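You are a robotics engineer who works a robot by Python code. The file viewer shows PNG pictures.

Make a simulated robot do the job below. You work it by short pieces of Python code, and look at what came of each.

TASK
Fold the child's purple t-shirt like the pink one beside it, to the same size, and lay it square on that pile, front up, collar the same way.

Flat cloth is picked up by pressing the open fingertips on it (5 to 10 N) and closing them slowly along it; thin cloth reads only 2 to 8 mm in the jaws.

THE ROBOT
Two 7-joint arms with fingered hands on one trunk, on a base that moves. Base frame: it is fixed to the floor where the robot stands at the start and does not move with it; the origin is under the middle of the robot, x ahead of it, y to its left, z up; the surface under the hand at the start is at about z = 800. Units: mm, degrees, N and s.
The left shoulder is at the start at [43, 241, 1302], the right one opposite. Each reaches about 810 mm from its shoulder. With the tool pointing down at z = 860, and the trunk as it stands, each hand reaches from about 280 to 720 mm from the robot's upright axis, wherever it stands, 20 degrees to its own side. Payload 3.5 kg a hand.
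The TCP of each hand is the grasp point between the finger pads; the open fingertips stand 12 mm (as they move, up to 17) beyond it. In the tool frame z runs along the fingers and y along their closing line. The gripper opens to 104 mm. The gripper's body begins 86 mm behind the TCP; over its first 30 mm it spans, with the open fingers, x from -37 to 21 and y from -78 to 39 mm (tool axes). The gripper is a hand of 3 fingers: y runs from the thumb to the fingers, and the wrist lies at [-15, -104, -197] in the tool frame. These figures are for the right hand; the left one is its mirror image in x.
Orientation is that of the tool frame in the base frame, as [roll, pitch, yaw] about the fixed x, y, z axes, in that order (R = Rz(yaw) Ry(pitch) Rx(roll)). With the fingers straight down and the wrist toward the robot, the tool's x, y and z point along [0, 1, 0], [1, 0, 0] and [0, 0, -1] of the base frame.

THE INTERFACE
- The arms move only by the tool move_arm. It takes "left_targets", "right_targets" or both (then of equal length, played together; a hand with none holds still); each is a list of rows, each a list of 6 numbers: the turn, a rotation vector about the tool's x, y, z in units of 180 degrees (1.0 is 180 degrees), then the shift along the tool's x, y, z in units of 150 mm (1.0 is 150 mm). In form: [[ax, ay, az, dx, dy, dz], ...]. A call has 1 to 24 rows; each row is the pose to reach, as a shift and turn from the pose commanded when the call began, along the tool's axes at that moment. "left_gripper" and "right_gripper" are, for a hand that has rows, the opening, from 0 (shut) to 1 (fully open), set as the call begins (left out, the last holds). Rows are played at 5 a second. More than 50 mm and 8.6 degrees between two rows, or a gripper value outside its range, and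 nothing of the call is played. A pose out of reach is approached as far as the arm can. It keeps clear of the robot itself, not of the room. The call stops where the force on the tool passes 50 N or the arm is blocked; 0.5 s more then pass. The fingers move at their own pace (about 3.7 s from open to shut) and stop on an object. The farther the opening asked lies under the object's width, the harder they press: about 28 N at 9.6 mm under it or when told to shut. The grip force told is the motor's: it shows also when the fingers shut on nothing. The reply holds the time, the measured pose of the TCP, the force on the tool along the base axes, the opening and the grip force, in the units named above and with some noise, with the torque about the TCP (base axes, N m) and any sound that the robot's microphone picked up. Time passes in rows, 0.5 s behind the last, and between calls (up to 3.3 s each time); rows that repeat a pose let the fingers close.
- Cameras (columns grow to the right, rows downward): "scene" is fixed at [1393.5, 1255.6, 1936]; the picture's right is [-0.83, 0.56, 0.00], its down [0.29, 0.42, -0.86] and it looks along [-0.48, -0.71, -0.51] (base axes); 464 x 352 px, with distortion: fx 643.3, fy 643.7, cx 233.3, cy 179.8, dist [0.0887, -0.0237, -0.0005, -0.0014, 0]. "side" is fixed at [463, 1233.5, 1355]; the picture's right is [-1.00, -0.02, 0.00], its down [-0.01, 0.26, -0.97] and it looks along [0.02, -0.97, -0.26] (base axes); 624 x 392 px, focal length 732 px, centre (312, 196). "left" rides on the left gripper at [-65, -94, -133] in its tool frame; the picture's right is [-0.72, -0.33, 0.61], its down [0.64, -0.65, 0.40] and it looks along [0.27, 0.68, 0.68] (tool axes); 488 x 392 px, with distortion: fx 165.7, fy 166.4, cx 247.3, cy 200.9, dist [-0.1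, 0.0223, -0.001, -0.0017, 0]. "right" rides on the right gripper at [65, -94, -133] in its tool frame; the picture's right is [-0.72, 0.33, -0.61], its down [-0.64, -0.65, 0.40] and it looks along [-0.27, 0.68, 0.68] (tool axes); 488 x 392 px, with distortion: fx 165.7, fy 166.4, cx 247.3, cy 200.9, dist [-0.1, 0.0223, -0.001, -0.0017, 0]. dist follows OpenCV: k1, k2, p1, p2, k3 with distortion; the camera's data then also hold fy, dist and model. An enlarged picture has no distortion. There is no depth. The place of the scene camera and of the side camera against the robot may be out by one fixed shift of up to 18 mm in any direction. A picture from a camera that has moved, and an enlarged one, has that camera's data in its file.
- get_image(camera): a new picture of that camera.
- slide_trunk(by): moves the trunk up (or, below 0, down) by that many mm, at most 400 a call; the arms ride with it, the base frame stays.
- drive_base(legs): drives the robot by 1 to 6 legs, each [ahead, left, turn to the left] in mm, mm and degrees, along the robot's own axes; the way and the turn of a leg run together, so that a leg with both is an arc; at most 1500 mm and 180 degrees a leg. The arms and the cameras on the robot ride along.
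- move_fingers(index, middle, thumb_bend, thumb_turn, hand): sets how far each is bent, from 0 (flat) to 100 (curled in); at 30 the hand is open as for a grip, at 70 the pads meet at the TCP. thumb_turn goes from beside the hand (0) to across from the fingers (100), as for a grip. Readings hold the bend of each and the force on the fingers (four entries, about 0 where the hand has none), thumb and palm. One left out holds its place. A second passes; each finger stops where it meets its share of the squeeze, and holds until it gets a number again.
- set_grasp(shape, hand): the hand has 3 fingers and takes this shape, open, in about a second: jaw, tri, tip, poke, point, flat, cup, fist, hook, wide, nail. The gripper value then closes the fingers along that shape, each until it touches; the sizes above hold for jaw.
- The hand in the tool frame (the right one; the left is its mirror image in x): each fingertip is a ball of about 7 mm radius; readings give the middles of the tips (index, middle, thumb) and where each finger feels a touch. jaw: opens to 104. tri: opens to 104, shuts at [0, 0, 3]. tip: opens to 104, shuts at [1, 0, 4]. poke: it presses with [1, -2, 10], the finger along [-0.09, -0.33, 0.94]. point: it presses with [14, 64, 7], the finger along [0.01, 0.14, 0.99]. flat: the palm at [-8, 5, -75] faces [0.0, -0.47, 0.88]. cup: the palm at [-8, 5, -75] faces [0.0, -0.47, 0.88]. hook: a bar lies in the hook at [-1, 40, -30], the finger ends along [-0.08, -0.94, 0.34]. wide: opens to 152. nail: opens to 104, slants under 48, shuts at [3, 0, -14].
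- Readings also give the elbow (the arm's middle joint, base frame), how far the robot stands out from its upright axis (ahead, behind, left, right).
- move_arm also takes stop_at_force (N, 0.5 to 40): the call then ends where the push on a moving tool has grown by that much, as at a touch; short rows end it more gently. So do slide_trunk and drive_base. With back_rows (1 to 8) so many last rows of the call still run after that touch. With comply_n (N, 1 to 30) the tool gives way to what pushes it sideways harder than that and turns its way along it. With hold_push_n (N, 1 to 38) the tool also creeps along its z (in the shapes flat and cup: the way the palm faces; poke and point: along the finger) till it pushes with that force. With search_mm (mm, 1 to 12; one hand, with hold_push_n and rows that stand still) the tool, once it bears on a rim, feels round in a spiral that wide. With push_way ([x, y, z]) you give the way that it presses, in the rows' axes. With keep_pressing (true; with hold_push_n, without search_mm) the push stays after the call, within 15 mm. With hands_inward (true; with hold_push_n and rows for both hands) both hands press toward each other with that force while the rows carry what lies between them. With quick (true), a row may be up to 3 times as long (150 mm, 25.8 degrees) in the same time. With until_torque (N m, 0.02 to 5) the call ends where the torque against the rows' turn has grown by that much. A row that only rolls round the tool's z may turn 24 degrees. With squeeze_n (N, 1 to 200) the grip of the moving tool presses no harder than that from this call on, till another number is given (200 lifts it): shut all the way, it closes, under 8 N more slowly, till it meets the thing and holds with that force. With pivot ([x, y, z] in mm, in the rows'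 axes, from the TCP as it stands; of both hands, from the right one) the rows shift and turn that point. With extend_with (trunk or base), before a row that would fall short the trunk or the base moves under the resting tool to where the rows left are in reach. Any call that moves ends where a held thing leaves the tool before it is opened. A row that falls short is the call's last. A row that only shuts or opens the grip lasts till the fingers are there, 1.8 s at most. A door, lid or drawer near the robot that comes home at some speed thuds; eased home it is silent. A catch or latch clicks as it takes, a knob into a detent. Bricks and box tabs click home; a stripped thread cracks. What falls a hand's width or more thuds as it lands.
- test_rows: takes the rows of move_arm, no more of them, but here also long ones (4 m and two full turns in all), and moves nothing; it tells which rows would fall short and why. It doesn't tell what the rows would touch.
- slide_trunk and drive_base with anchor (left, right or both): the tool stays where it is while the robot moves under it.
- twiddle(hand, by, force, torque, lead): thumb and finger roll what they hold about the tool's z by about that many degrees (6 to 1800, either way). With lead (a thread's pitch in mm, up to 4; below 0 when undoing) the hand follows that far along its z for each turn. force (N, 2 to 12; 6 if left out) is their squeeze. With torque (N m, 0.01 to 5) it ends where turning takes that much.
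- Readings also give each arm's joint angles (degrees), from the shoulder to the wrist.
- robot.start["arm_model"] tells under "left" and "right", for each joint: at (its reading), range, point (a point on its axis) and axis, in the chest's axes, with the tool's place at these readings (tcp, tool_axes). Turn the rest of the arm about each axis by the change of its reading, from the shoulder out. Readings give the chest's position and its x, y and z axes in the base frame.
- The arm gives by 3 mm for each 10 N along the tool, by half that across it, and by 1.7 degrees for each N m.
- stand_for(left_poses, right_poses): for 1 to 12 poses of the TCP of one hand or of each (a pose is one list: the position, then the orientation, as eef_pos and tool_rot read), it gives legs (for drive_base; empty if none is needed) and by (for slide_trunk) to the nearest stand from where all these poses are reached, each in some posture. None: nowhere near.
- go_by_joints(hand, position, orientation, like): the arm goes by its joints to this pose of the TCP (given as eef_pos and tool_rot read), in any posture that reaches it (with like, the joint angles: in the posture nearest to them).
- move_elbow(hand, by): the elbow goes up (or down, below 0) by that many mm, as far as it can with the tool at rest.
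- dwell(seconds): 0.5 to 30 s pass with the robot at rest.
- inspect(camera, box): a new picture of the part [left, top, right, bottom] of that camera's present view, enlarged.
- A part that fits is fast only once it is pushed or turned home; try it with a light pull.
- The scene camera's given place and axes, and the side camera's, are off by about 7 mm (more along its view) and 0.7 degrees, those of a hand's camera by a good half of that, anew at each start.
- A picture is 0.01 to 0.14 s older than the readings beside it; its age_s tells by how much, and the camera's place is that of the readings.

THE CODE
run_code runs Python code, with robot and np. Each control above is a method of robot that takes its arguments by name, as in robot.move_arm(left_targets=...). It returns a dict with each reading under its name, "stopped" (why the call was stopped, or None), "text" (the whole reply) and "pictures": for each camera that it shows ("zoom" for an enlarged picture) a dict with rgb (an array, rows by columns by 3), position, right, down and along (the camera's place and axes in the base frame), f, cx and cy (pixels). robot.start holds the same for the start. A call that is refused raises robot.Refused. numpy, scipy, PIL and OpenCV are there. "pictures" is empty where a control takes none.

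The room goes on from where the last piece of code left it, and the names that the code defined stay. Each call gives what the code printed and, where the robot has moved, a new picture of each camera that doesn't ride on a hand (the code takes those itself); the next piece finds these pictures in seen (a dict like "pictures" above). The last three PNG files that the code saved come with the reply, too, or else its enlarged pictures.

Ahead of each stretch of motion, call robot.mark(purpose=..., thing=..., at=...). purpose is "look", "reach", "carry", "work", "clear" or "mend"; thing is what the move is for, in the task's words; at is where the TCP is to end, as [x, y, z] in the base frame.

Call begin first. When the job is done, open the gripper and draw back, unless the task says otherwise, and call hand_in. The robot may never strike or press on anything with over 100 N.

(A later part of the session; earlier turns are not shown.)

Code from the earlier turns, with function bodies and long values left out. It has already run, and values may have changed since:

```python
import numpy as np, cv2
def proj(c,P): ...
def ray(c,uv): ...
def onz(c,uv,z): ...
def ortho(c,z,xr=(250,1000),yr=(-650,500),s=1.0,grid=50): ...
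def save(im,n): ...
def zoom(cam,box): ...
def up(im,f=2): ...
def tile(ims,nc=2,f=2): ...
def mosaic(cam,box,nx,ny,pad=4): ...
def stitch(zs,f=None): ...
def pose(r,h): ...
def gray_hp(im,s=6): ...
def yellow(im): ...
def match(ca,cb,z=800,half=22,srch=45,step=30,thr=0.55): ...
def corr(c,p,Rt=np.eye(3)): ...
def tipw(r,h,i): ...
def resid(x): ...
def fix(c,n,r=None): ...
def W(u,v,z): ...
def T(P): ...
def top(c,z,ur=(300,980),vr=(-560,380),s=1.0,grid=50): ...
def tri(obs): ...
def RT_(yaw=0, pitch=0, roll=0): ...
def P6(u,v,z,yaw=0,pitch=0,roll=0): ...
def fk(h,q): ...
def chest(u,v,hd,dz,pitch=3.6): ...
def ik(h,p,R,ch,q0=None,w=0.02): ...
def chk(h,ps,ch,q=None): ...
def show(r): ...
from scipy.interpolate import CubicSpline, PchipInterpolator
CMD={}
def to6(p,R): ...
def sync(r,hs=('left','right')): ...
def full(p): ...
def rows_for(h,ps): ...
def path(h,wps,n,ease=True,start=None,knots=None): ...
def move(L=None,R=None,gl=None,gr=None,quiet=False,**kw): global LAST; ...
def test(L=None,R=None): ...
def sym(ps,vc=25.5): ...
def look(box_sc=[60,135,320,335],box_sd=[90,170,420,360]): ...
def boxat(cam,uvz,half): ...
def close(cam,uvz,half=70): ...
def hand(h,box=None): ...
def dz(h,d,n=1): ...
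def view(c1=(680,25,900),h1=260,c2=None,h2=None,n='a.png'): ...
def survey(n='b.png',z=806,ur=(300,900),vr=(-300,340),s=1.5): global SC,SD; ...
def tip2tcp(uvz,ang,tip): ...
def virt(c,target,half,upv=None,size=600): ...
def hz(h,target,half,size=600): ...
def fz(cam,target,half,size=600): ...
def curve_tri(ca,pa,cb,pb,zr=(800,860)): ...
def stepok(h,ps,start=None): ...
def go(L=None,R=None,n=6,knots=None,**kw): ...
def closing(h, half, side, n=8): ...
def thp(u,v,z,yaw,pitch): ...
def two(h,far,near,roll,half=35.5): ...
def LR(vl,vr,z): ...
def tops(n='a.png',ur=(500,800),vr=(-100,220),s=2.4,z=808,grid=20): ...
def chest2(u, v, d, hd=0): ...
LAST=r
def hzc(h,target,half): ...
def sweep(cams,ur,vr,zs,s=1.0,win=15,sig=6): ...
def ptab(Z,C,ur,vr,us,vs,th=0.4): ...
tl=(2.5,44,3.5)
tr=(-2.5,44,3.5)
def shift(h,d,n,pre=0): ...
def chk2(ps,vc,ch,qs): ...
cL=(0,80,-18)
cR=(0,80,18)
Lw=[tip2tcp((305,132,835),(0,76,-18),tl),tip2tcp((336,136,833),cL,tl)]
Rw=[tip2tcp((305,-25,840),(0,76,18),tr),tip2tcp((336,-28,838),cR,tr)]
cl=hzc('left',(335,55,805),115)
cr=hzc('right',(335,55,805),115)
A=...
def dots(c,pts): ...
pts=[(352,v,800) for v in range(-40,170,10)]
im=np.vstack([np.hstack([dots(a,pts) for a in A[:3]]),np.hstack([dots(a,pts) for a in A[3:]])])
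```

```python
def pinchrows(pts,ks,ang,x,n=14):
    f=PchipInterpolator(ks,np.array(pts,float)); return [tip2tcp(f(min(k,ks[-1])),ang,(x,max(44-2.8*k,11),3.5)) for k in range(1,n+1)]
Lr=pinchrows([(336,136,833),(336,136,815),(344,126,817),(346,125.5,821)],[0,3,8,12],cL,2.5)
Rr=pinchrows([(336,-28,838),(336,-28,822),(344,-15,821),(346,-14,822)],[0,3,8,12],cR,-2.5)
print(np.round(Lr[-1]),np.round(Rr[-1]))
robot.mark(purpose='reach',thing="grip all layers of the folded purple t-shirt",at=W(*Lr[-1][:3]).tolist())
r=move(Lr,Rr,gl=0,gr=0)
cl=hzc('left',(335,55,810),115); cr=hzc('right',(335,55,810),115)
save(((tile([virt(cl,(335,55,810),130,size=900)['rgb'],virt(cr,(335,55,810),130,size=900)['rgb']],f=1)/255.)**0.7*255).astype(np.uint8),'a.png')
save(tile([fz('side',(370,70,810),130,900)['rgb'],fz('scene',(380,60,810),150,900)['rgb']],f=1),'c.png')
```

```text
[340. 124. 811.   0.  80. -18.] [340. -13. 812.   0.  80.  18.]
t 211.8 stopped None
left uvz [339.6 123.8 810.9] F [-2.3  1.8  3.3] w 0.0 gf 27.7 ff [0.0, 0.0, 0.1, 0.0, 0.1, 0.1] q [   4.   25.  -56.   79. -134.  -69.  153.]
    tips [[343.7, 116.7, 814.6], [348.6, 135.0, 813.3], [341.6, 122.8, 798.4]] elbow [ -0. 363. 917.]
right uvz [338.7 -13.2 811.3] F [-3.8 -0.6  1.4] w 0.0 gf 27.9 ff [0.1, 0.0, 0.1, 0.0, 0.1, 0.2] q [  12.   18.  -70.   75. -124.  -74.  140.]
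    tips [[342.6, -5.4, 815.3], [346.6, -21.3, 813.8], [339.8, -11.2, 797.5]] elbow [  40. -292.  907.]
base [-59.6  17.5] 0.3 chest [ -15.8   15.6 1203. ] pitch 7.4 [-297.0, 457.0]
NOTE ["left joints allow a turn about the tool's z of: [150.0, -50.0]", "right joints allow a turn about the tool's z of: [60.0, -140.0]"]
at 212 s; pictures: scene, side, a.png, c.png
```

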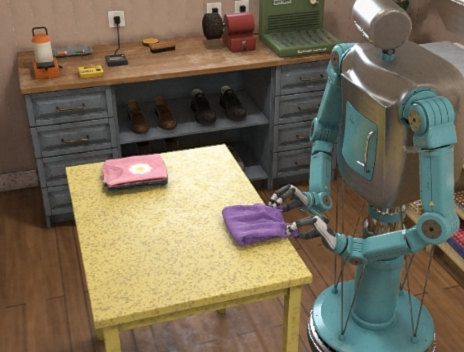

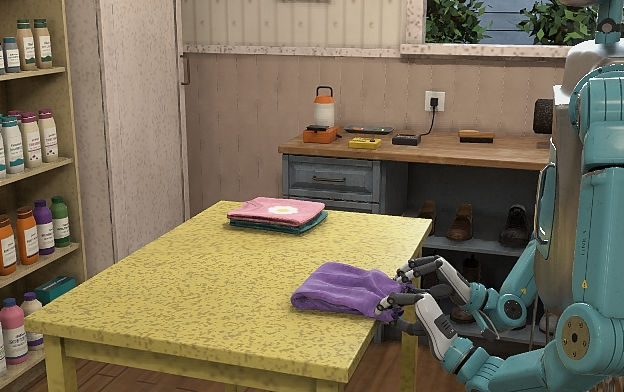

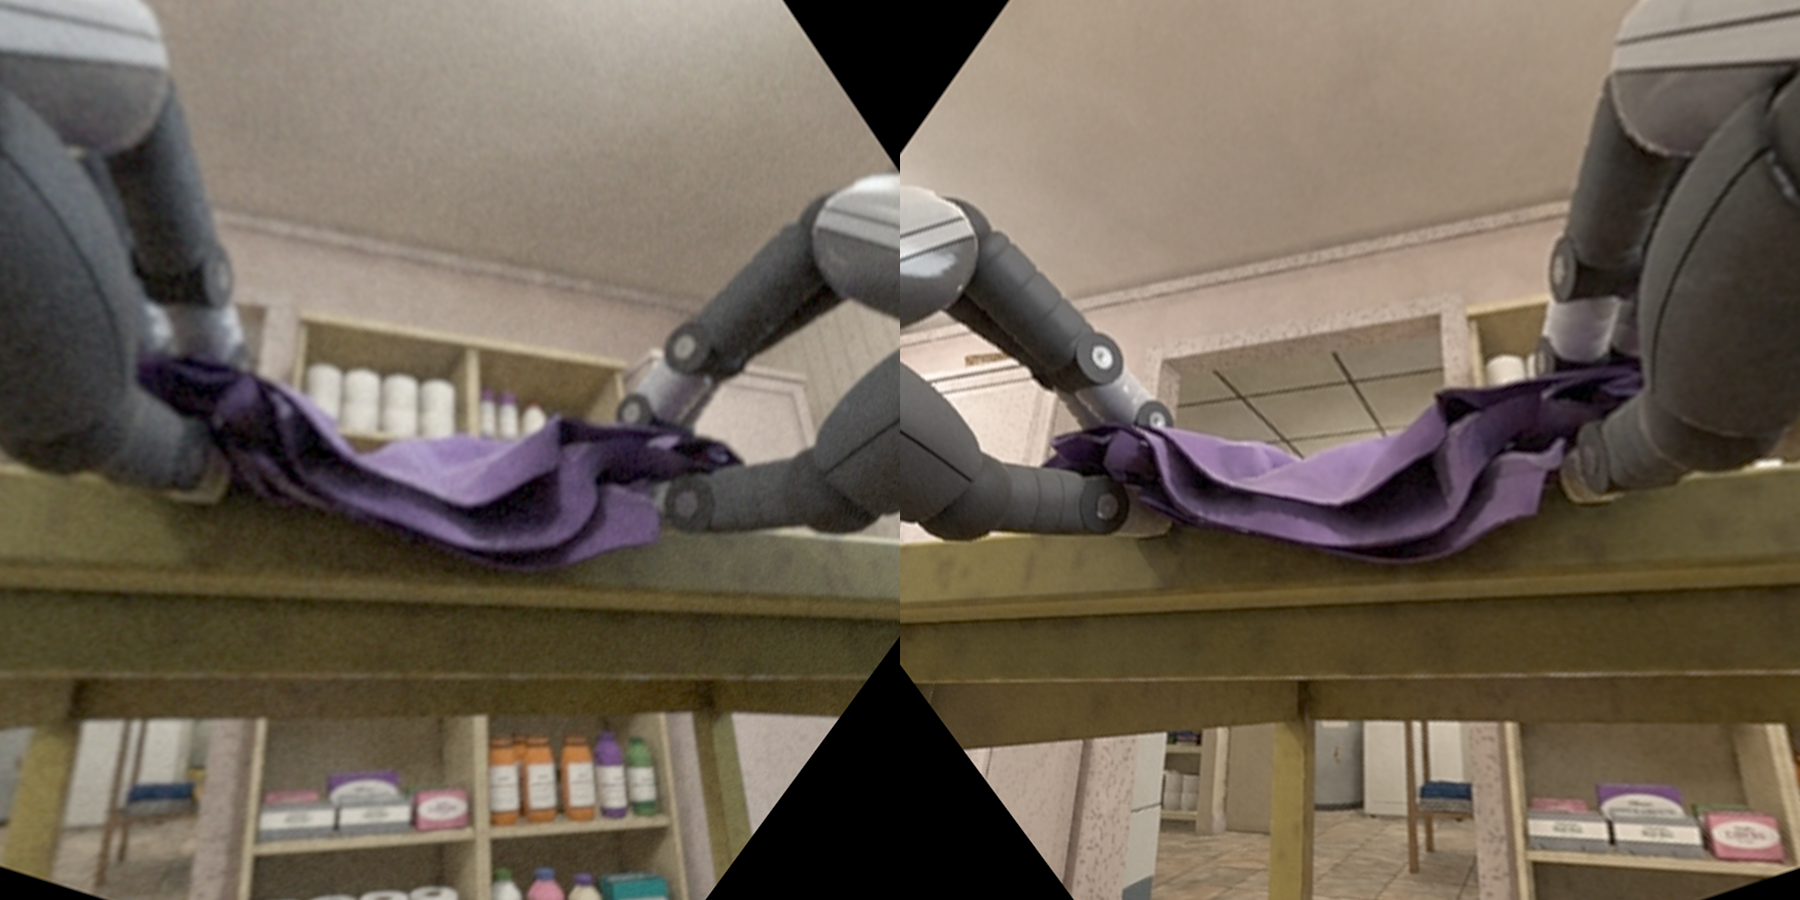

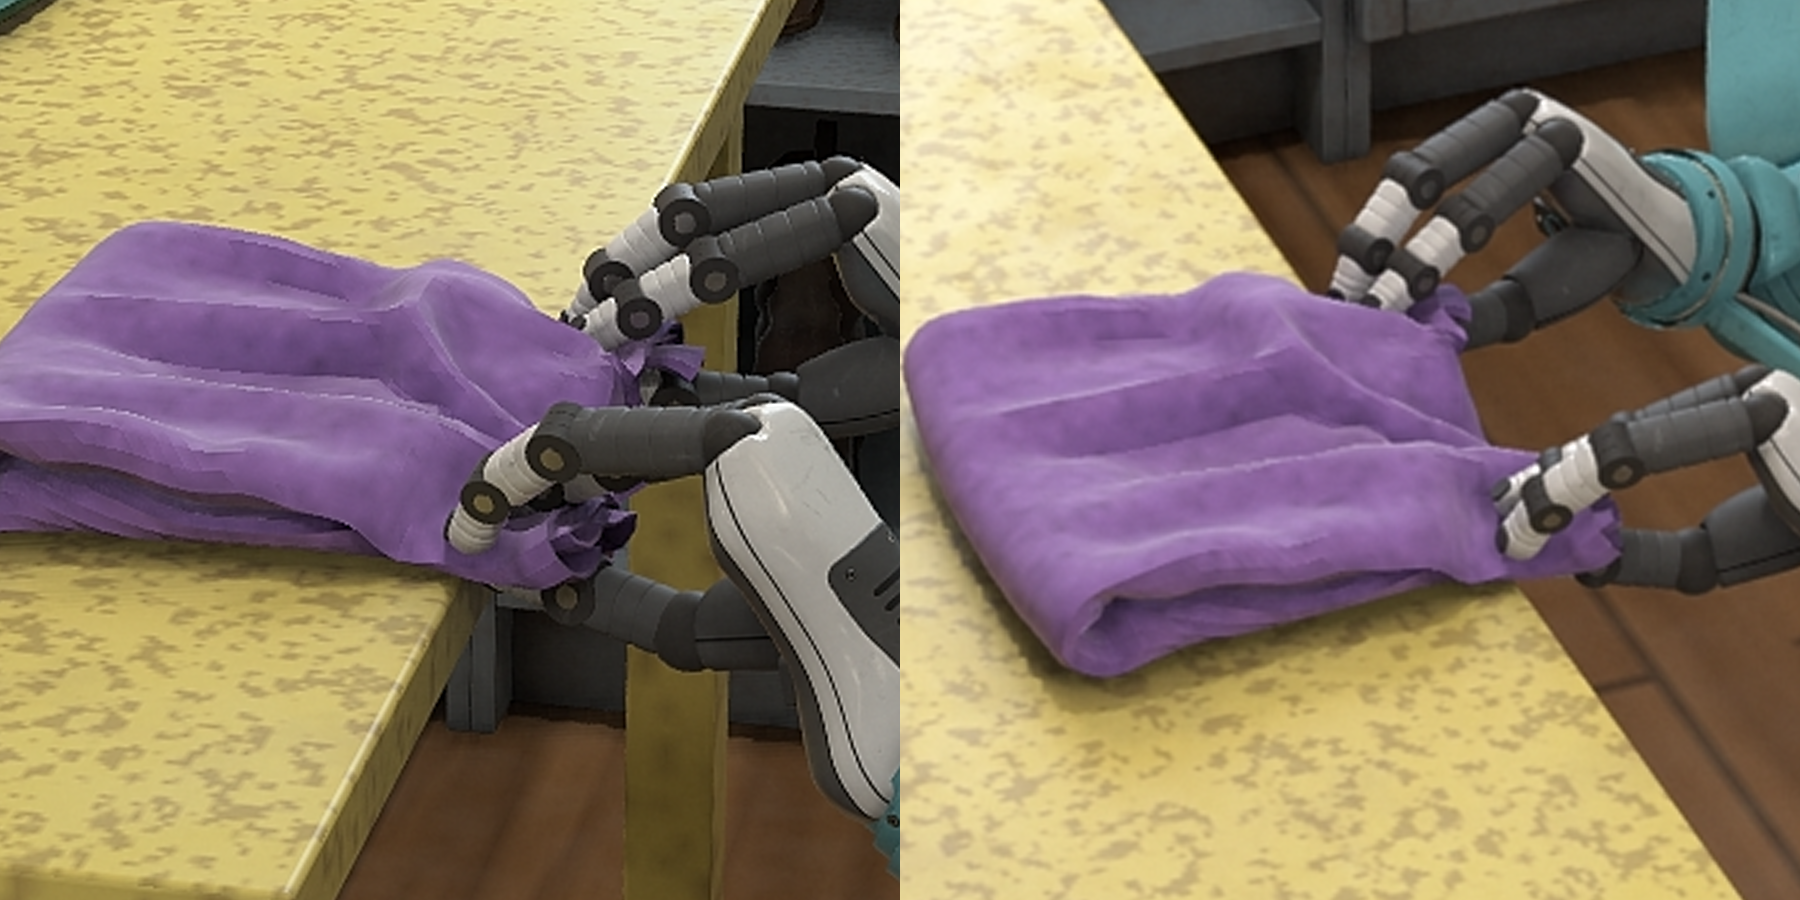

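```python
robot.mark(purpose='carry',thing="folded purple t-shirt",at=W(795,-286,860).tolist())
r=go([(350,124,850,0,72,-18),(385,124,915,0,56,-18)],[(350,-13,851,0,72,18),(385,-13,915,0,56,18)],n=7)
cl=hzc('left',(400,55,870),125); cr=hzc('right',(400,55,870),125)
save(((tile([virt(cl,(400,55,870),140,size=900)['rgb'],virt(cr,(400,55,870),140,size=900)['rgb']],f=1)/255.)**0.7*255).astype(np.uint8),'a.png')
save(tile([fz('side',(420,70,860),130,900)['rgb'],fz('scene',(420,60,860),150,900)['rgb']],f=1),'c.png')
```

```text
t 213.8 stopped None
left uvz [385.1 123.7 914. ] F [-1.8  0.8  0.7] w 0.0 gf 28.6 ff [0.1, 0.0, 0.0, 0.0, 0.0, 0.0] q [ -7.  25. -32. 123. -72. -25.  92.]
    tips [[390.0, 116.4, 915.8], [392.1, 134.6, 911.3], [381.1, 121.5, 901.1]] elbow [-47. 369. 925.]
right uvz [384.6 -13.6 914.4] F [-3.3 -0.5 -0.4] w 0.0 gf 28.1 ff [0.0, 0.1, 0.0, 0.0, 0.0, 0.0] q [  6.  23. -52. 119. -72. -43.  90.]
    tips [[388.5, -6.7, 915.6], [393.4, -23.4, 911.8], [380.8, -13.1, 900.8]] elbow [  19. -320.  914.]
base [-59.6  17.5] 0.3 chest [ -15.9   15.4 1204.1] pitch 7.4 [-297.0, 457.0]
NOTE ["left joints allow a turn about the tool's z of: [130.0, -50.0]", "right joints allow a turn about the tool's z of: [40.0, -310.0]"]
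at 215 s; pictures: scene, side, a.png, c.png
```

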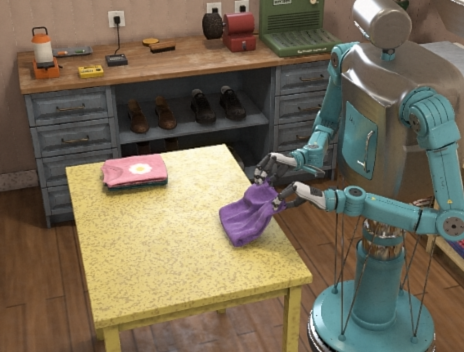

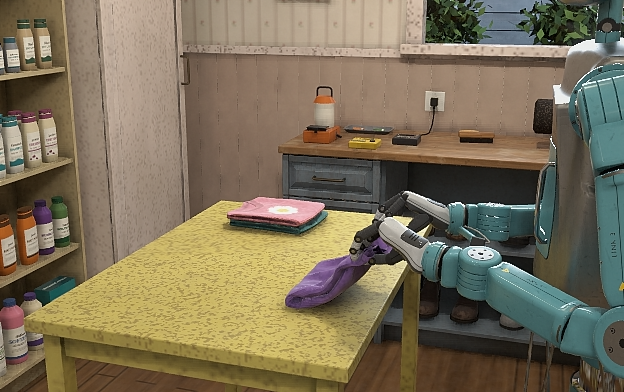

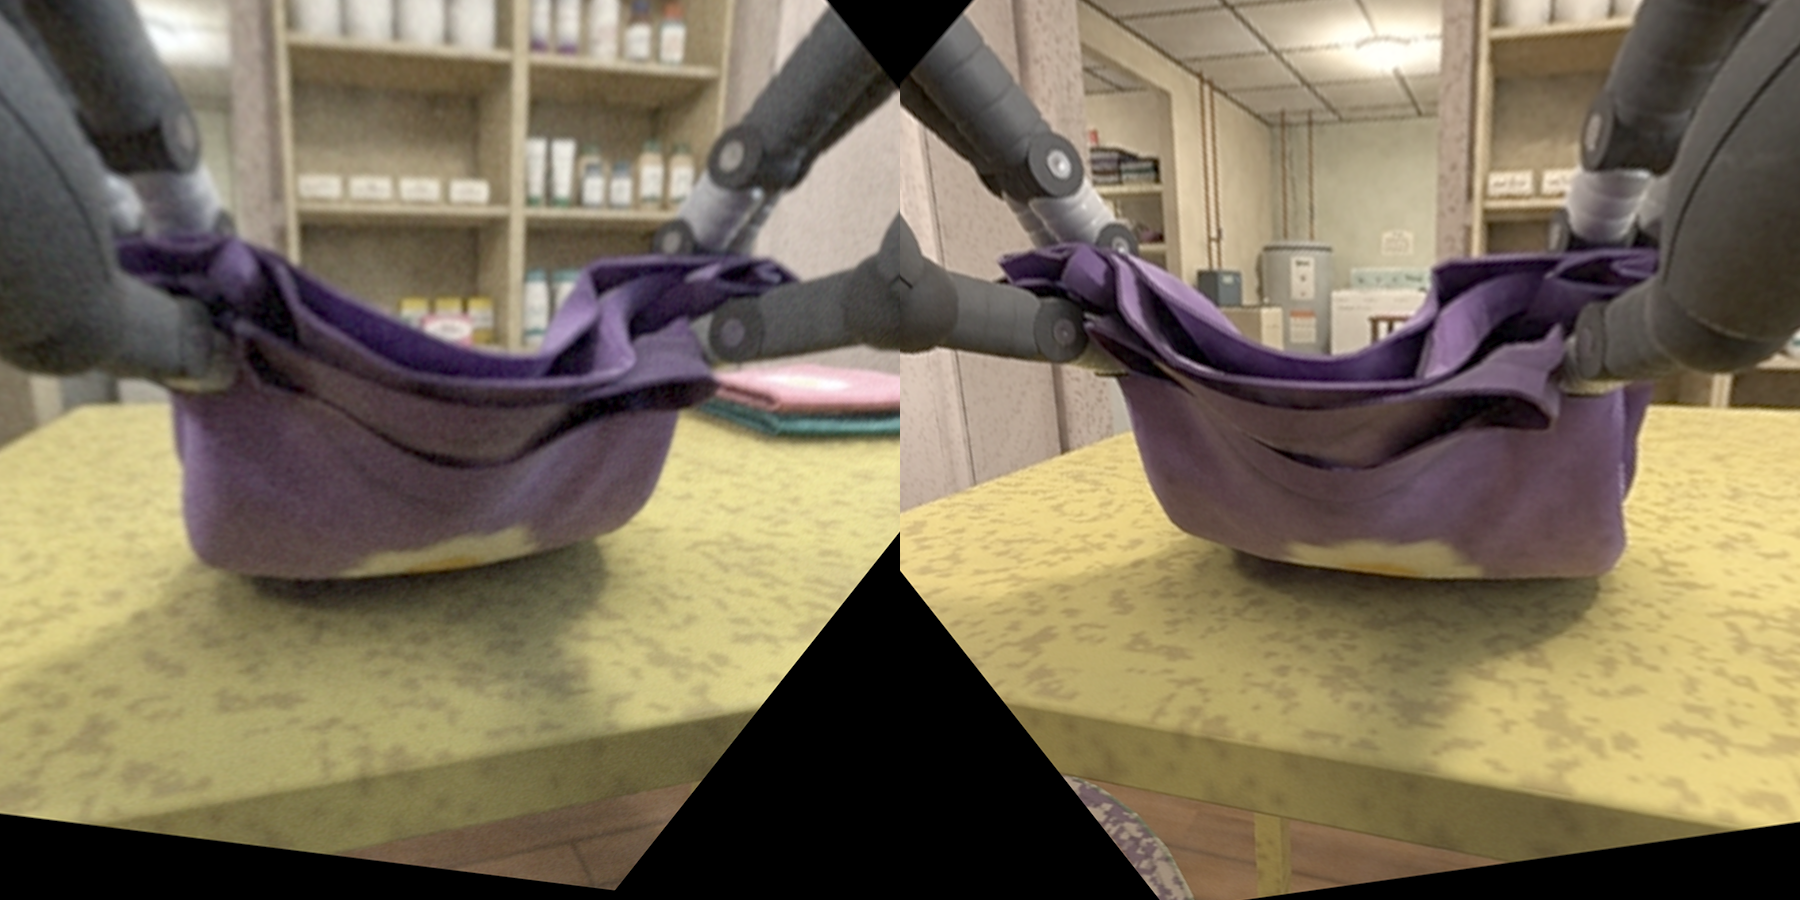

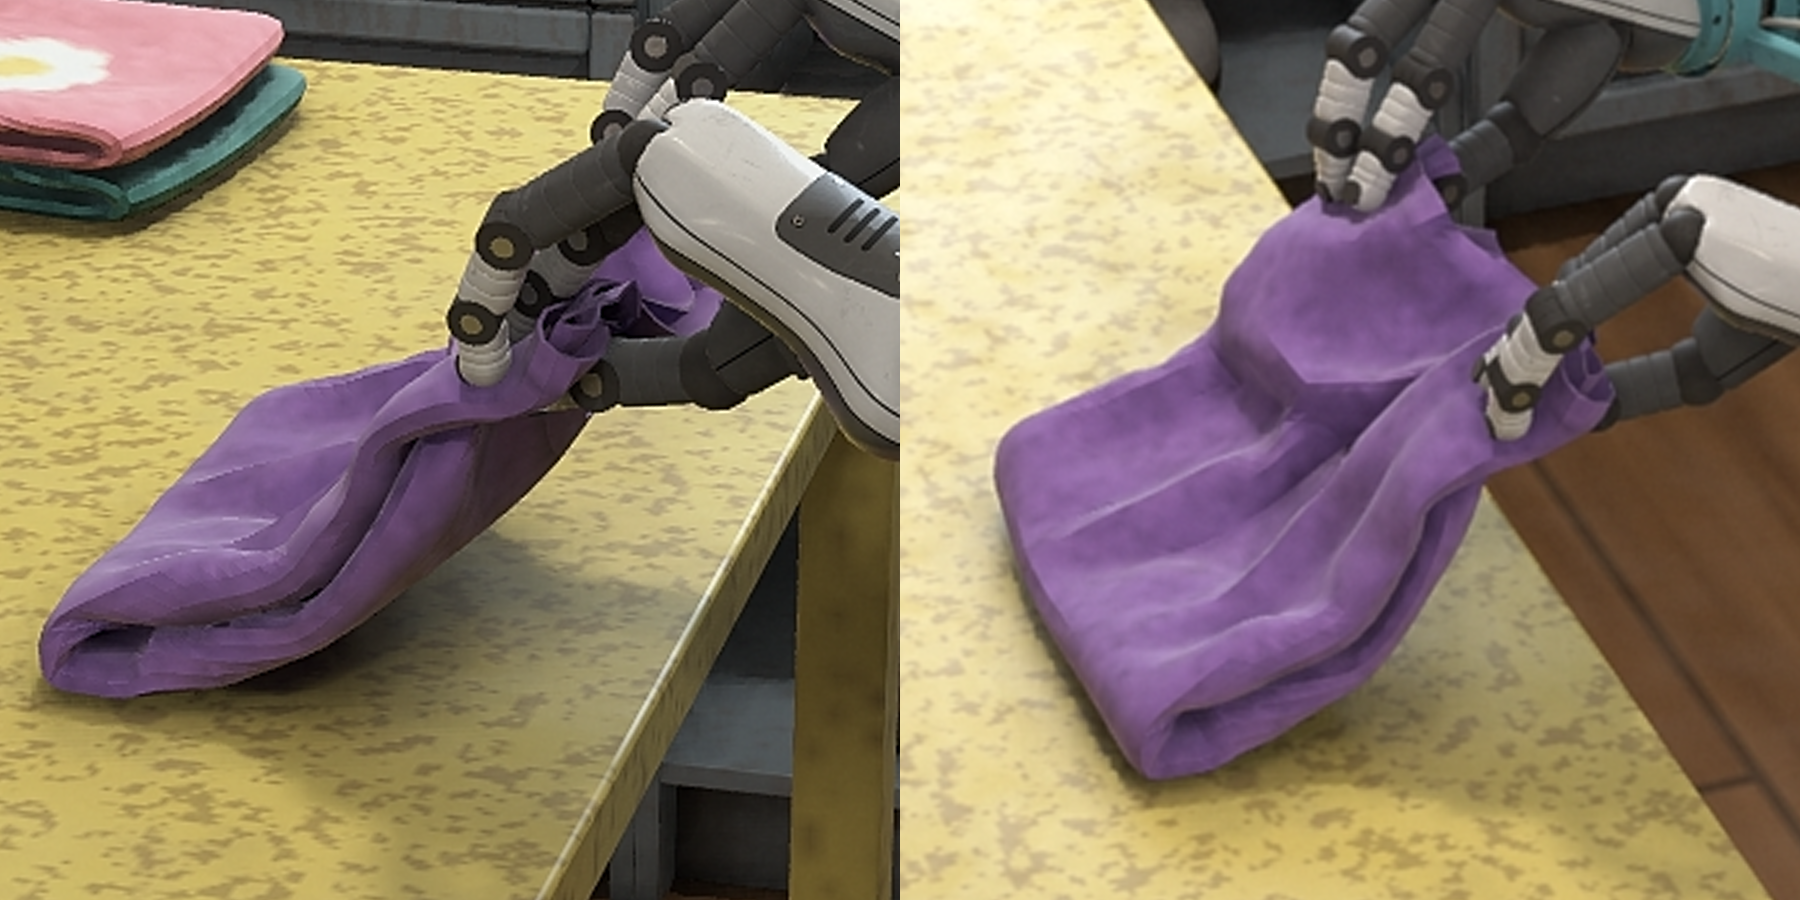

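```python
Lw=[(430,126,975,0,44,-18),(480,127,1055,0,32,-18)]; Rw=[(430,-15,975,0,44,18),(480,-16,1055,0,32,18)]
test(path('left',Lw,8),path('right',Rw,8))
r=go(Lw,Rw,n=8)
cl=hzc('left',(490,55,960),140); cr=hzc('right',(490,55,960),140)
save(((tile([virt(cl,(490,55,960),150,size=900)['rgb'],virt(cr,(490,55,960),150,size=900)['rgb']],f=1)/255.)**0.7*255).astype(np.uint8),'a.png')
save(tile([fz('side',(490,70,950),160,900)['rgb'],fz('scene',(490,60,950),170,900)['rgb']],f=1),'c.png')
```

```text
every row is in reach
left fingertips at the last pose, as now bent (base frame): [[500.0, -23.0, 1053.0], [506.0, -6.0, 1048.0], [488.0, -14.0, 1044.0]]
right fingertips at the last pose, as now bent (base frame): [[463.0, -146.0, 1053.0], [459.0, -163.0, 1047.0], [447.0, -148.0, 1042.0]]
t 216.7 stopped None
left uvz [ 480.6  127.4 1053.7] F [-1.6  0.9 -0.1] w 0.0 gf 28.1 ff [0.0, 0.1, 0.0, 0.0, 0.1, 0.0] q [ 43.  32. -37. 129.  11. -73.  56.]
    tips [[485.0, 120.8, 1054.3], [485.2, 138.3, 1046.4], [471.7, 125.2, 1043.6]] elbow [175. 401. 999.]
right uvz [ 481.2  -15.2 1053.6] F [-3.4 -0.6 -0.2] w 0.0 gf 28.0 ff [0.1, 0.1, 0.0, 0.0, 0.0, 0.0] q [ 43.  14. -40. 124.  -1. -80.  51.]
    tips [[484.8, -8.2, 1053.6], [486.8, -25.4, 1048.2], [471.0, -14.9, 1041.9]] elbow [ 198. -279.  973.]
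base [-59.7  17.6] 0.3 chest [ -15.6   15.6 1203.3] pitch 7.4 [-297.0, 457.0]
NOTE ["left joints allow a turn about the tool's z of: [250.0, -70.0]", "right joints allow a turn about the tool's z of: [60.0, -250.0]"]
at 219 s; pictures: scene, side, a.png, c.png
```

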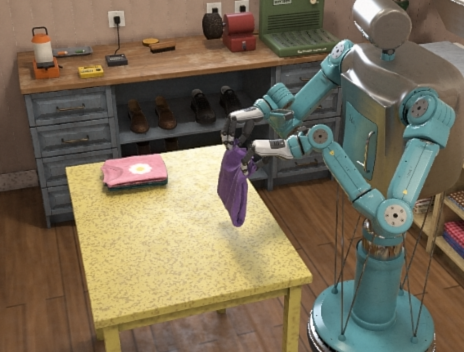

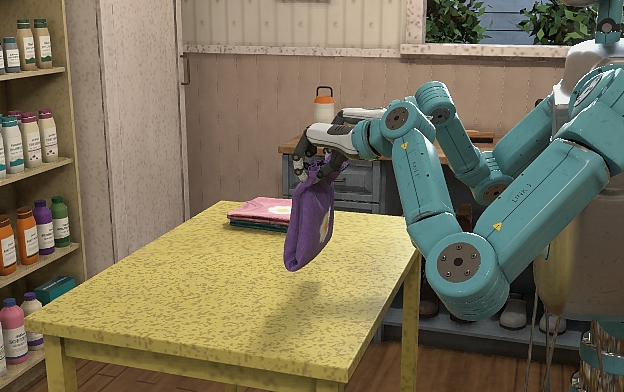

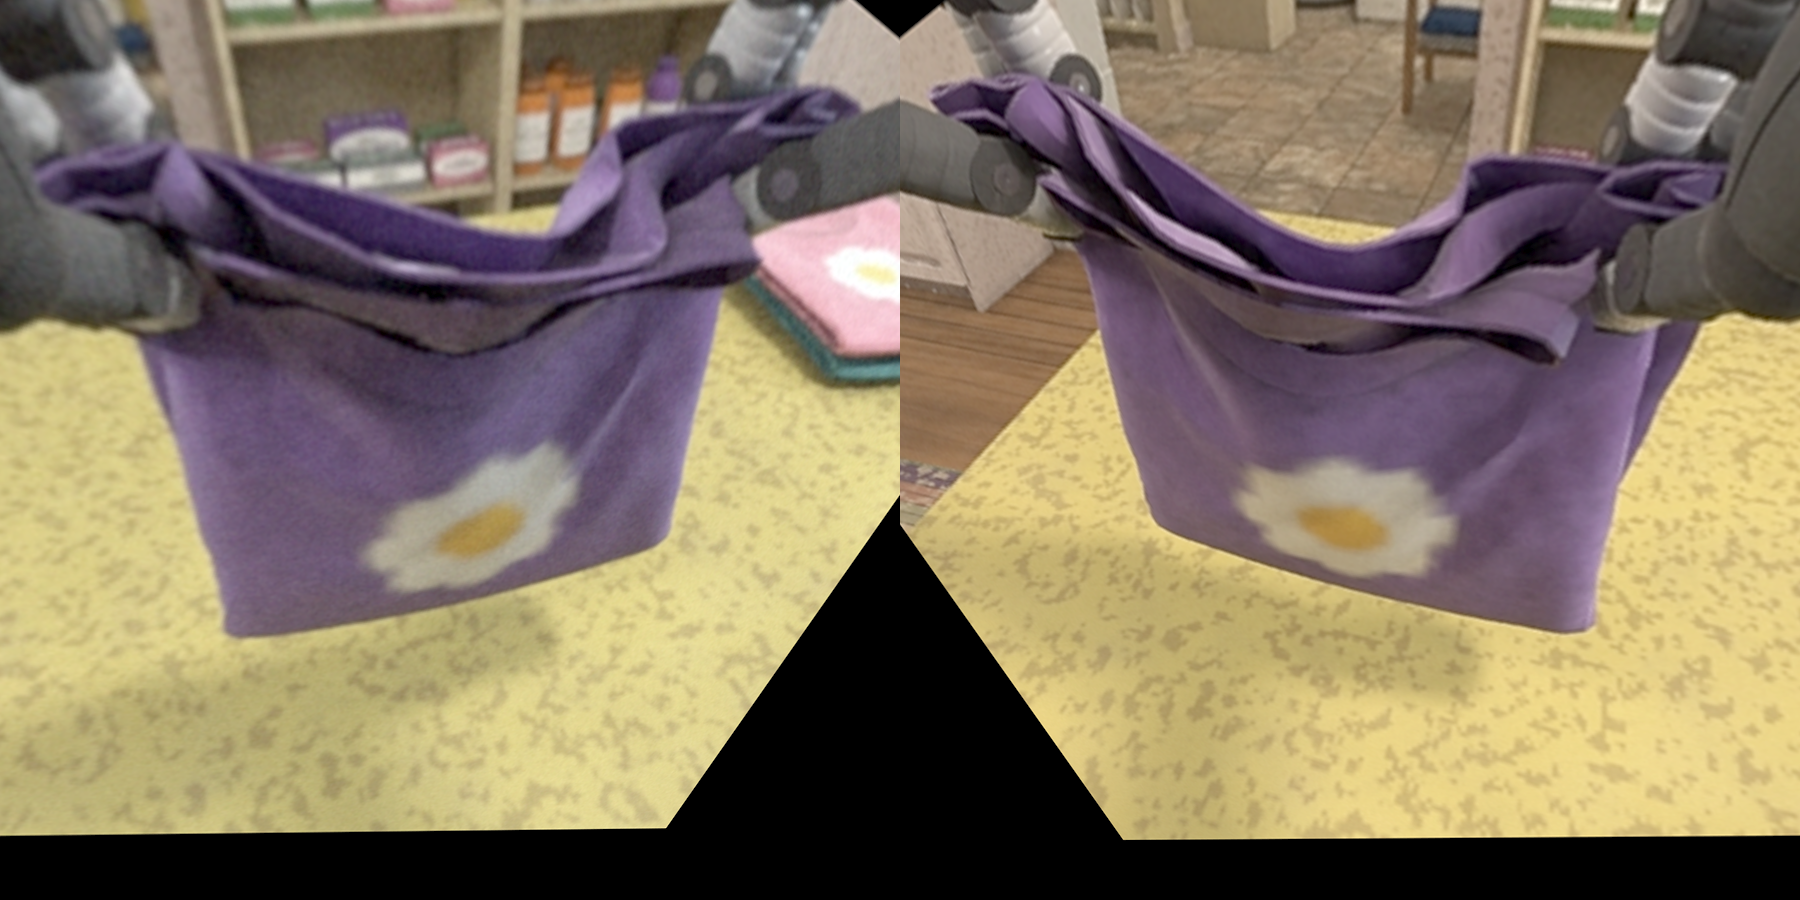

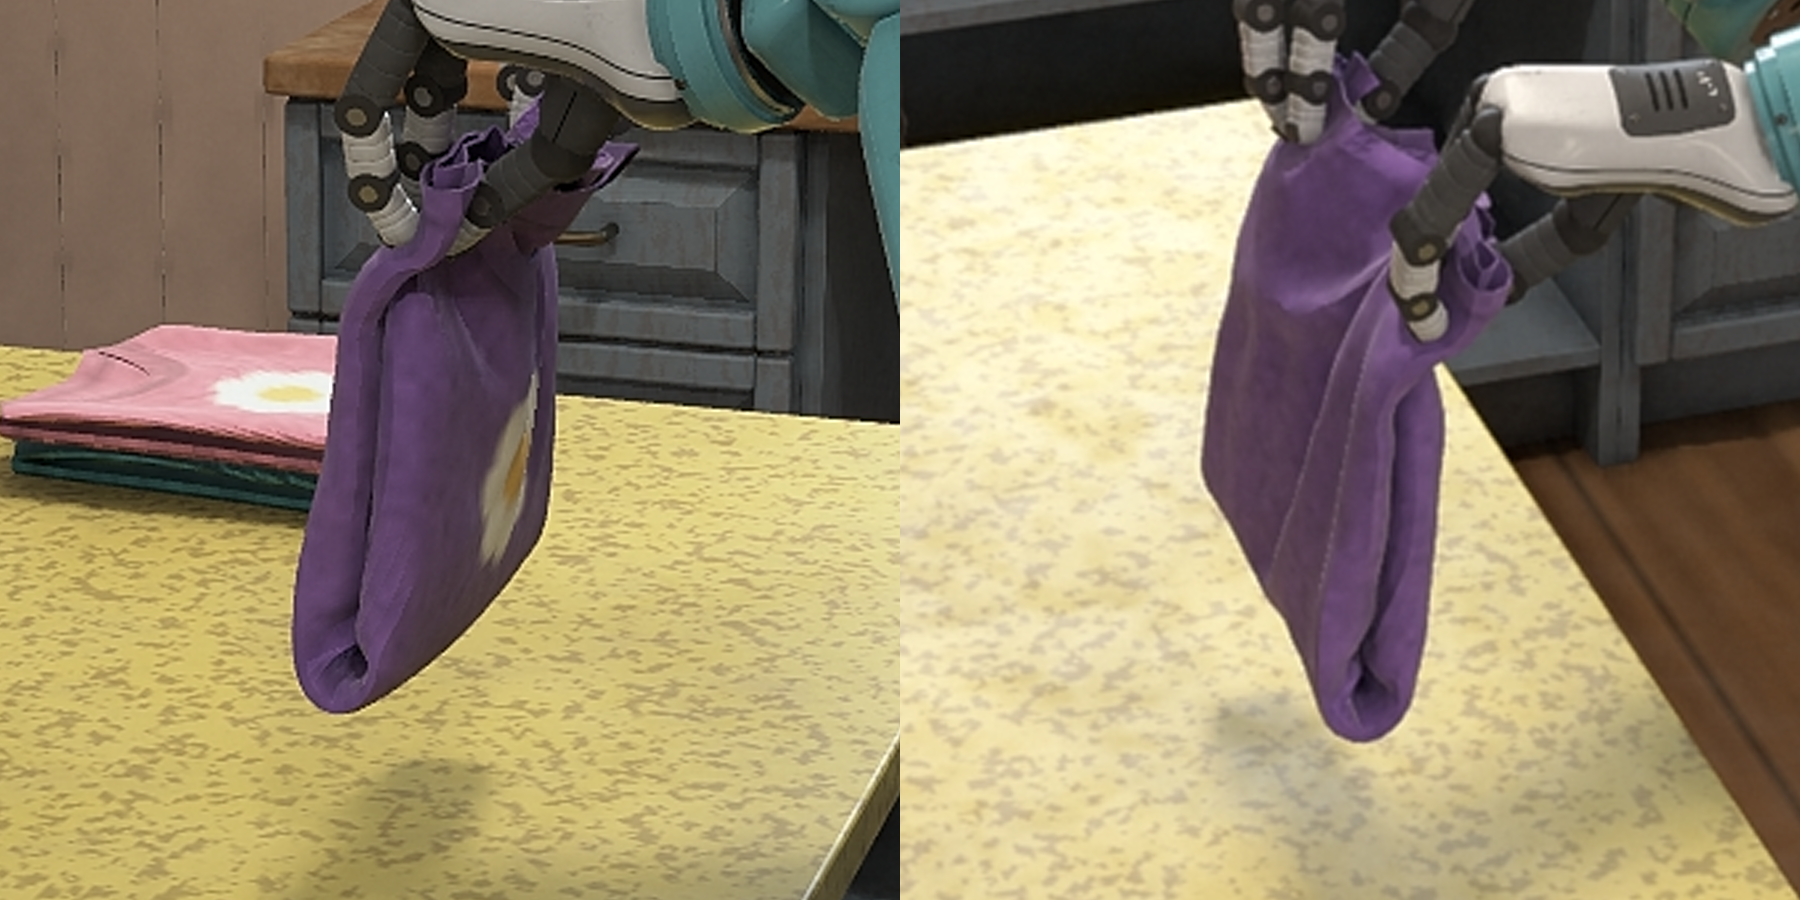

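```python
vl=virt(cl,(490,55,960),150,size=900); vr_=virt(cr,(490,55,960),150,size=900)
for n,a,b in[('botL',(228,636),(256,522)),('botR',(667,540),(692,630)),('flower',(481,531),(443,526)),('collarR',(757,262),(660,360))]:
    print(n,tri([(vl,a),(vr_,b)]))
s1=fz('side',(490,70,950),160,900); s2=fz('scene',(490,60,950),170,900)
print('botL',tri([(s1,(335,713)),(s2,(463,741)),(vl,(228,636))]))
print('loop centre',tri([(s1,(345,665)),(s2,(462,690))]))
print('botR',tri([(s1,(540,540)),(vr_,(692,630)),(vl,(667,540))]))
print('flower',tri([(s1,(515,470)),(vl,(481,531)),(vr_,(443,526))]))
# robot's front in side picture
c=zoom('side',[400,40,624,392]); save(c['rgb'],'b.png')
print(LAST['stands out'])
```

```text
botL (array([491.3 , 142.75, 888.49]), [3.0, 3.0])
botR (array([484.58, -37.7 , 892.56]), [4.3, 4.3])
flower (array([467.56,  51.31, 945.24]), [1.6, 1.6])
collarR (array([ 441.65,   -1.08, 1045.63]), [1.4, 1.4])
botL (array([506.71, 143.33, 872.6 ]), [2.7, 5.1, 7.4])
loop centre (array([508.34, 131.05, 888.95]), [1.0, 1.0])
botR (array([489.77, -40.87, 883.25]), [2.0, 5.5, 3.8])
flower (array([471.49,  51.33, 939.71]), [0.9, 2.0, 2.4])
[570.0, 240.0, 460.0, 360.0]
at 223 s; pictures: b.png
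```

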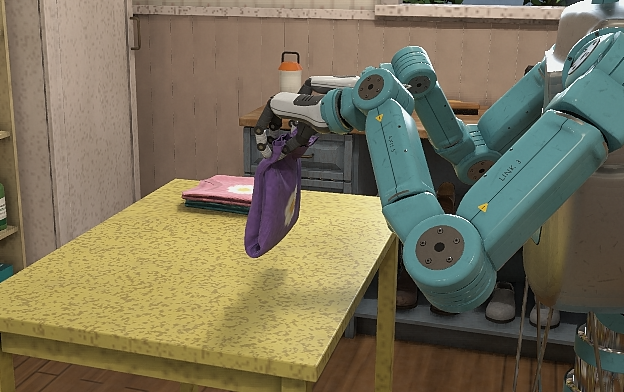

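```python
robot.mark(purpose='carry',thing="folded purple t-shirt to the pile",at=W(604,-277,1054).tolist())
r=robot.drive_base(legs=[[125,-370,-3.3]]); LAST=r; sync(r); show(r); print(CMD)
cl=hzc('left',(680,-350,880),170); cr=hzc('right',(680,-350,880),170)
save(((tile([virt(cl,(640,-350,880),170,size=900)['rgb'],virt(cr,(640,-350,880),170,size=900)['rgb']],f=1)/255.)**0.8*255).astype(np.uint8),'a.png')
s1=fz('side',(690,-350,920),190,900); s2=fz('scene',(690,-350,920),190,900)
save(tile([s1['rgb'],s2['rgb']],f=1),'c.png')
```

```text
t 225.3 stopped None
left uvz [ 607.7 -277.8 1053.4] F [-1.5  0.9  0. ] w 0.0 gf 28.2 ff [0.0, 0.0, 0.1, 0.0, 0.1, 0.1] q [ 43.  32. -37. 129.  11. -73.  56.]
    tips [[610.9, -284.5, 1053.7], [612.9, -267.2, 1046.1], [598.7, -279.5, 1043.3]] elbow [318.  13. 998.]
right uvz [ 599.1 -420.5 1053.2] F [-2.7  0.   0.4] w 0.0 gf 27.5 ff [0.0, 0.0, 0.0, 0.1, 0.0, 0.0] q [ 43.  14. -40. 124.  -1. -80.  51.]
    tips [[603.1, -413.7, 1053.2], [604.1, -430.9, 1047.8], [588.9, -419.5, 1041.5]] elbow [ 301. -667.  972.]
base [  55.5 -356.7] -2.8 chest [ 105.6 -360.5 1203.3] pitch 7.5 [-297.0, 457.0]
{'left': array([ 607.74, -277.83, 1053.4 ,   -3.21,   31.6 ,  -18.05]), 'right': array([ 599.09, -420.46, 1053.2 ,   -3.03,   31.53,   17.8 ])}
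at 226 s; pictures: scene, side, a.png, c.png
```

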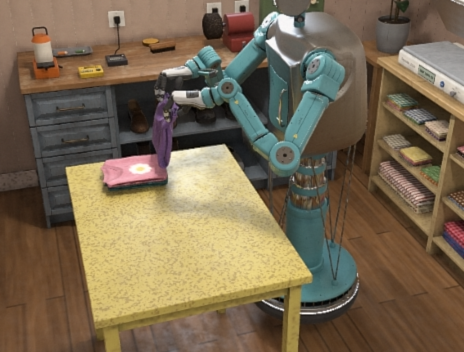

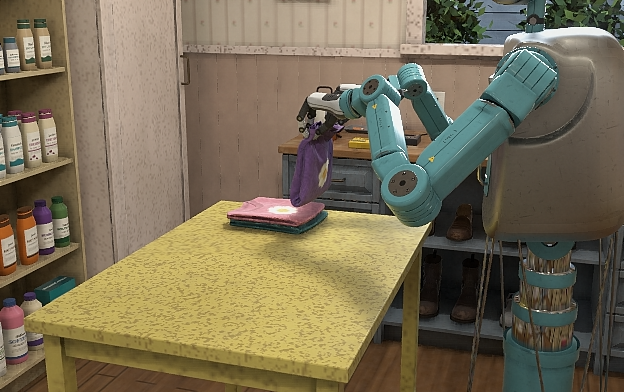

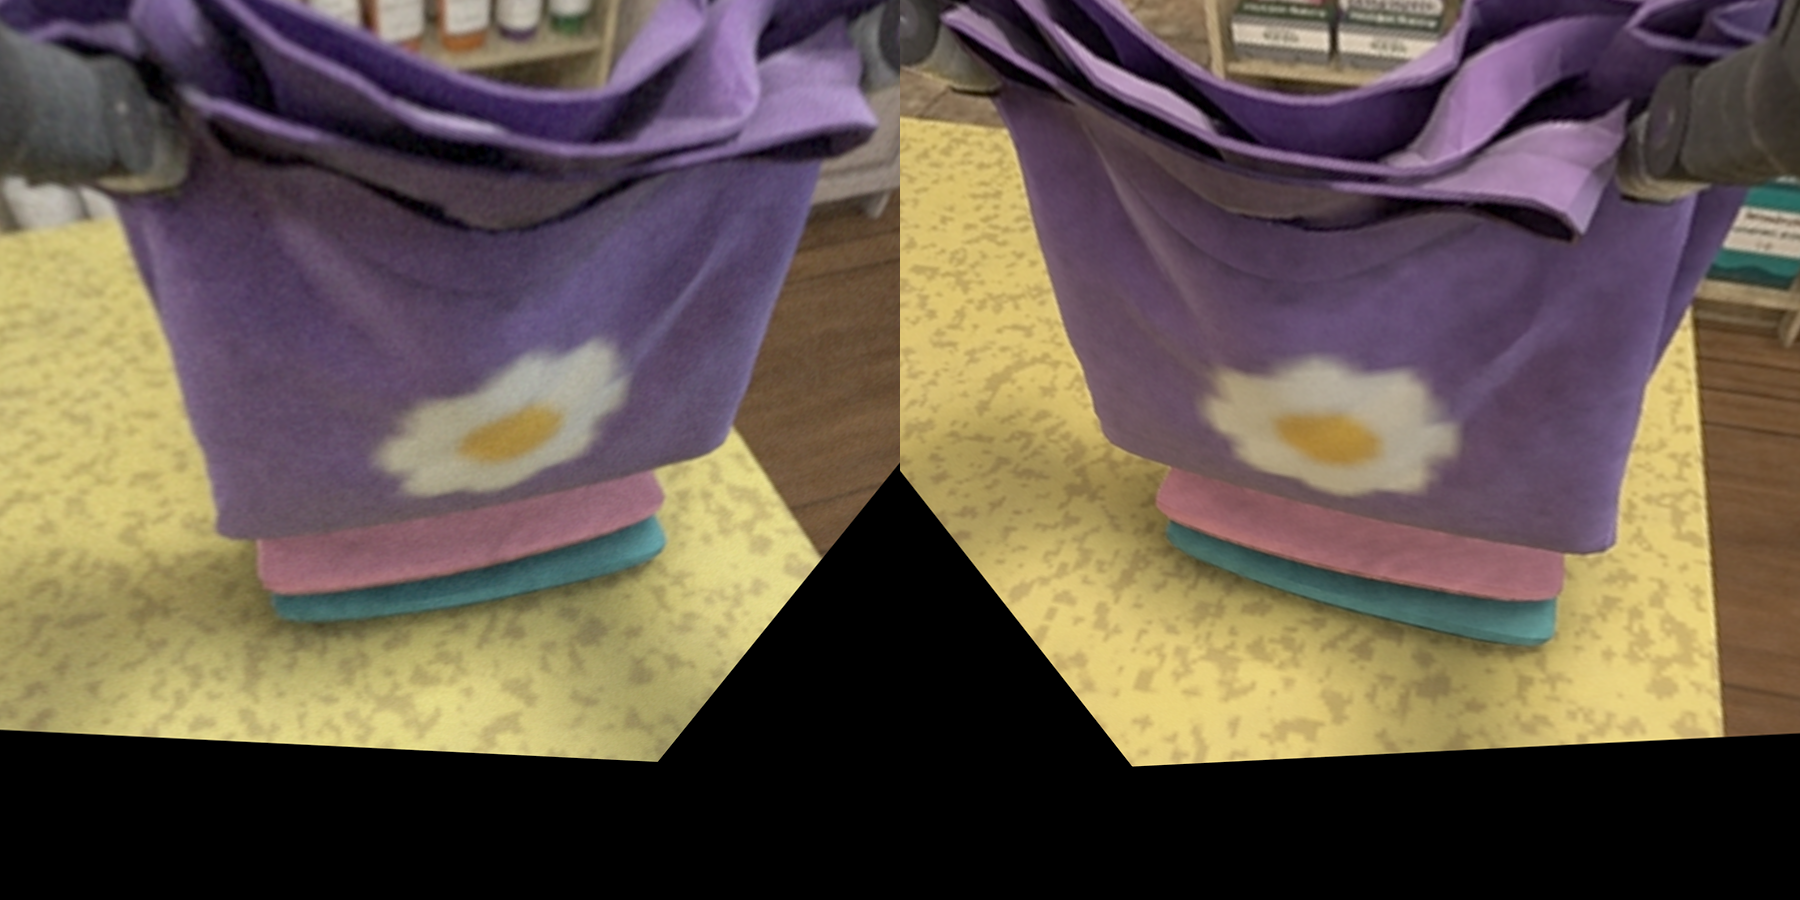

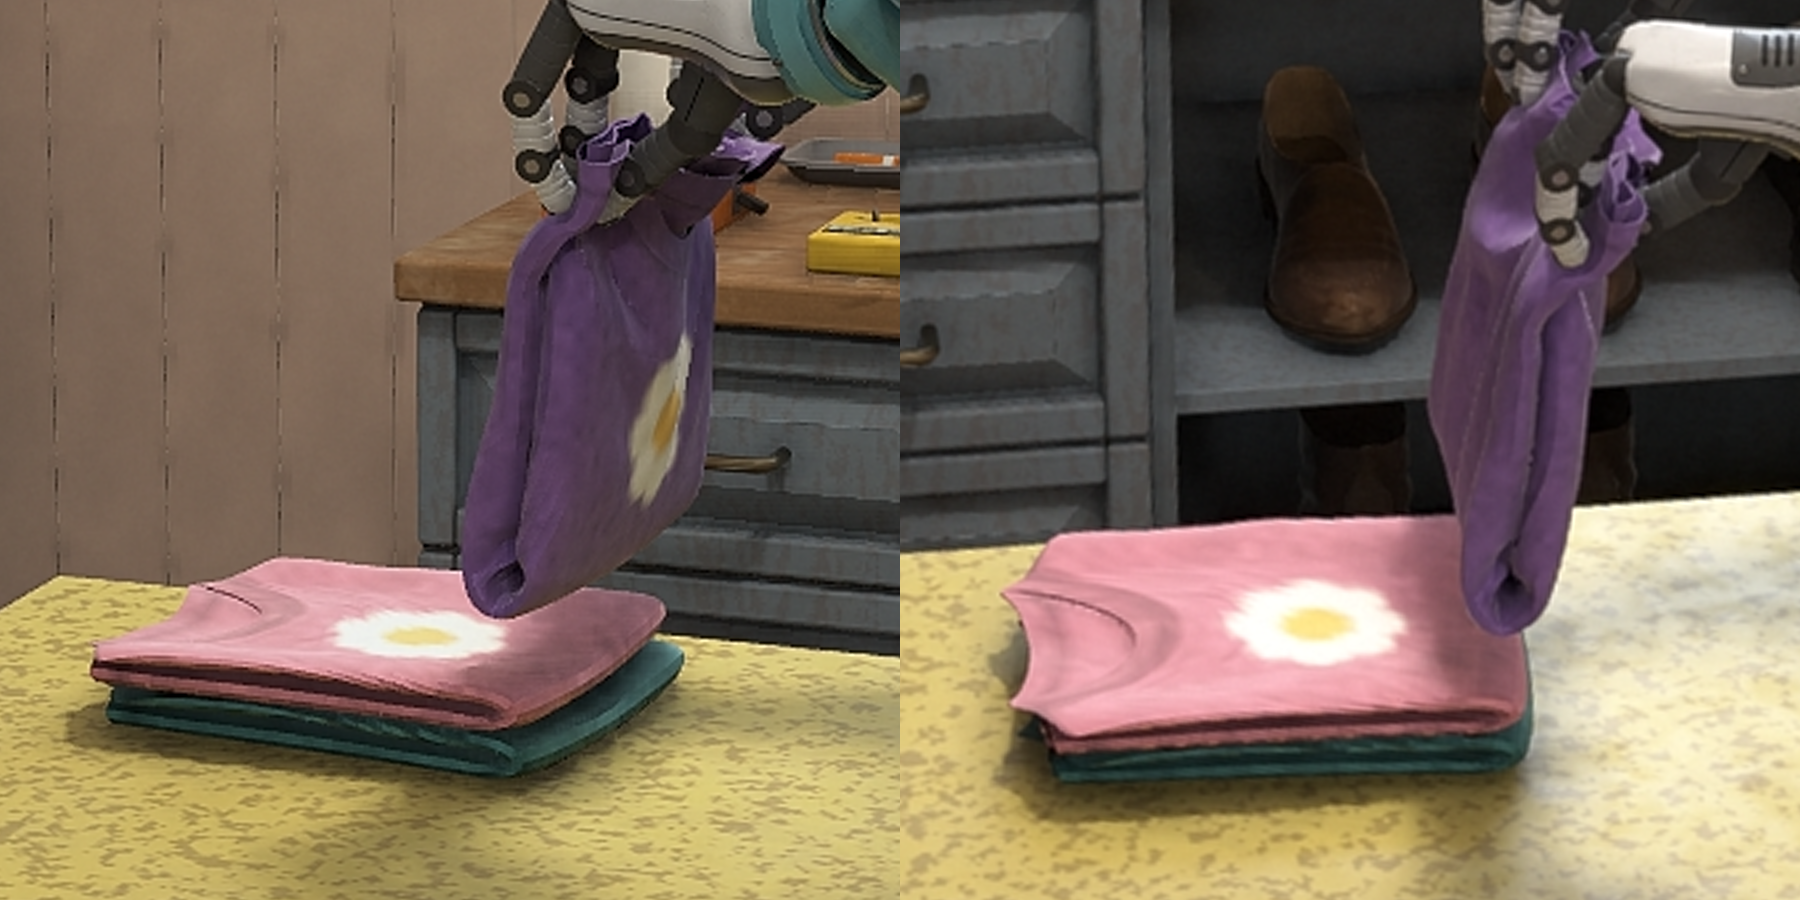

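```python
vl=virt(cl,(640,-350,880),170,size=900); vr_=virt(cr,(640,-350,880),170,size=900)
for n,a,b in[('botL',(218,532),(206,438)),('botR',(724,446),(713,549)),('flower',(511,435),(429,440)),('pinkL',(259,582),(257,508)),('pinkR',(664,500),(662,590)),('tealL',(273,608),(267,535)),('tealR',(665,543),(654,637))]:
    print(n,tri([(vl,a),(vr_,b)]))
print('botL',tri([(s1,(497,618)),(s2,(606,636))]))
print('loop centre',tri([(s1,(507,580)),(s2,(607,592))]))
print('pink L corner',tri([(s1,(515,717)),(s2,(620,712))]))
print('pink flower',tri([(s1,(420,636)),(s2,(417,624))]))
print('pink collarL',tri([(s1,(152,628)),(s2,(110,706))]),'shoulderL',tri([(s1,(97,647)),(s2,(145,724))]))
print('pink collarR',tri([(s1,(190,584)),(s2,(101,595))]),'shoulderR',tri([(s1,(277,558)),(s2,(152,535))]))
for n,p in [('L tip',(610.9,-284.5,1053.7)),('L mid',(612.9,-267.2,1046.1))]: print(n,proj(s1,W(*p)).round(),proj(s2,W(*p)).round())
```

```text
botL (array([ 620.29, -262.88,  890.55]), [0.5, 0.5])
botR (array([ 607.92, -445.58,  887.7 ]), [1.1, 1.1])
flower (array([ 591.87, -353.55,  943.33]), [0.1, 0.1])
pinkL (array([ 631.38, -268.33,  833.8 ]), [1.4, 1.4])
pinkR (array([ 619.53, -437.69,  839.42]), [0.4, 0.4])
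tealL (array([ 628.85, -270.52,  816.53]), [0.8, 0.8])
tealR (array([ 611.38, -439.2 ,  816.92]), [0.1, 0.1])
botL (array([ 638.26, -261.19,  874.87]), [0.1, 0.1])
loop centre (array([ 636.73, -270.58,  889.3 ]), [0.9, 0.9])
pink L corner (array([ 631.38, -266.07,  833.86]), [1.3, 1.3])
pink flower (array([ 704.12, -351.24,  836.6 ]), [0.1, 0.1])
pink collarL (array([ 833.6 , -347.83,  819.87]), [10.0, 10.0]) shoulderL (array([ 827.16, -286.96,  836.02]), [1.5, 1.5])
pink collarR (array([ 834.93, -406.39,  832.55]), [1.0, 1.0]) shoulderR (array([ 808.73, -447.53,  837.45]), [0.0, 0.0])
L tip [583. 173.] [669. 214.]
L mid [564. 199.] [672. 249.]
at 226 s; pictures: none, as the robot has not moved
```

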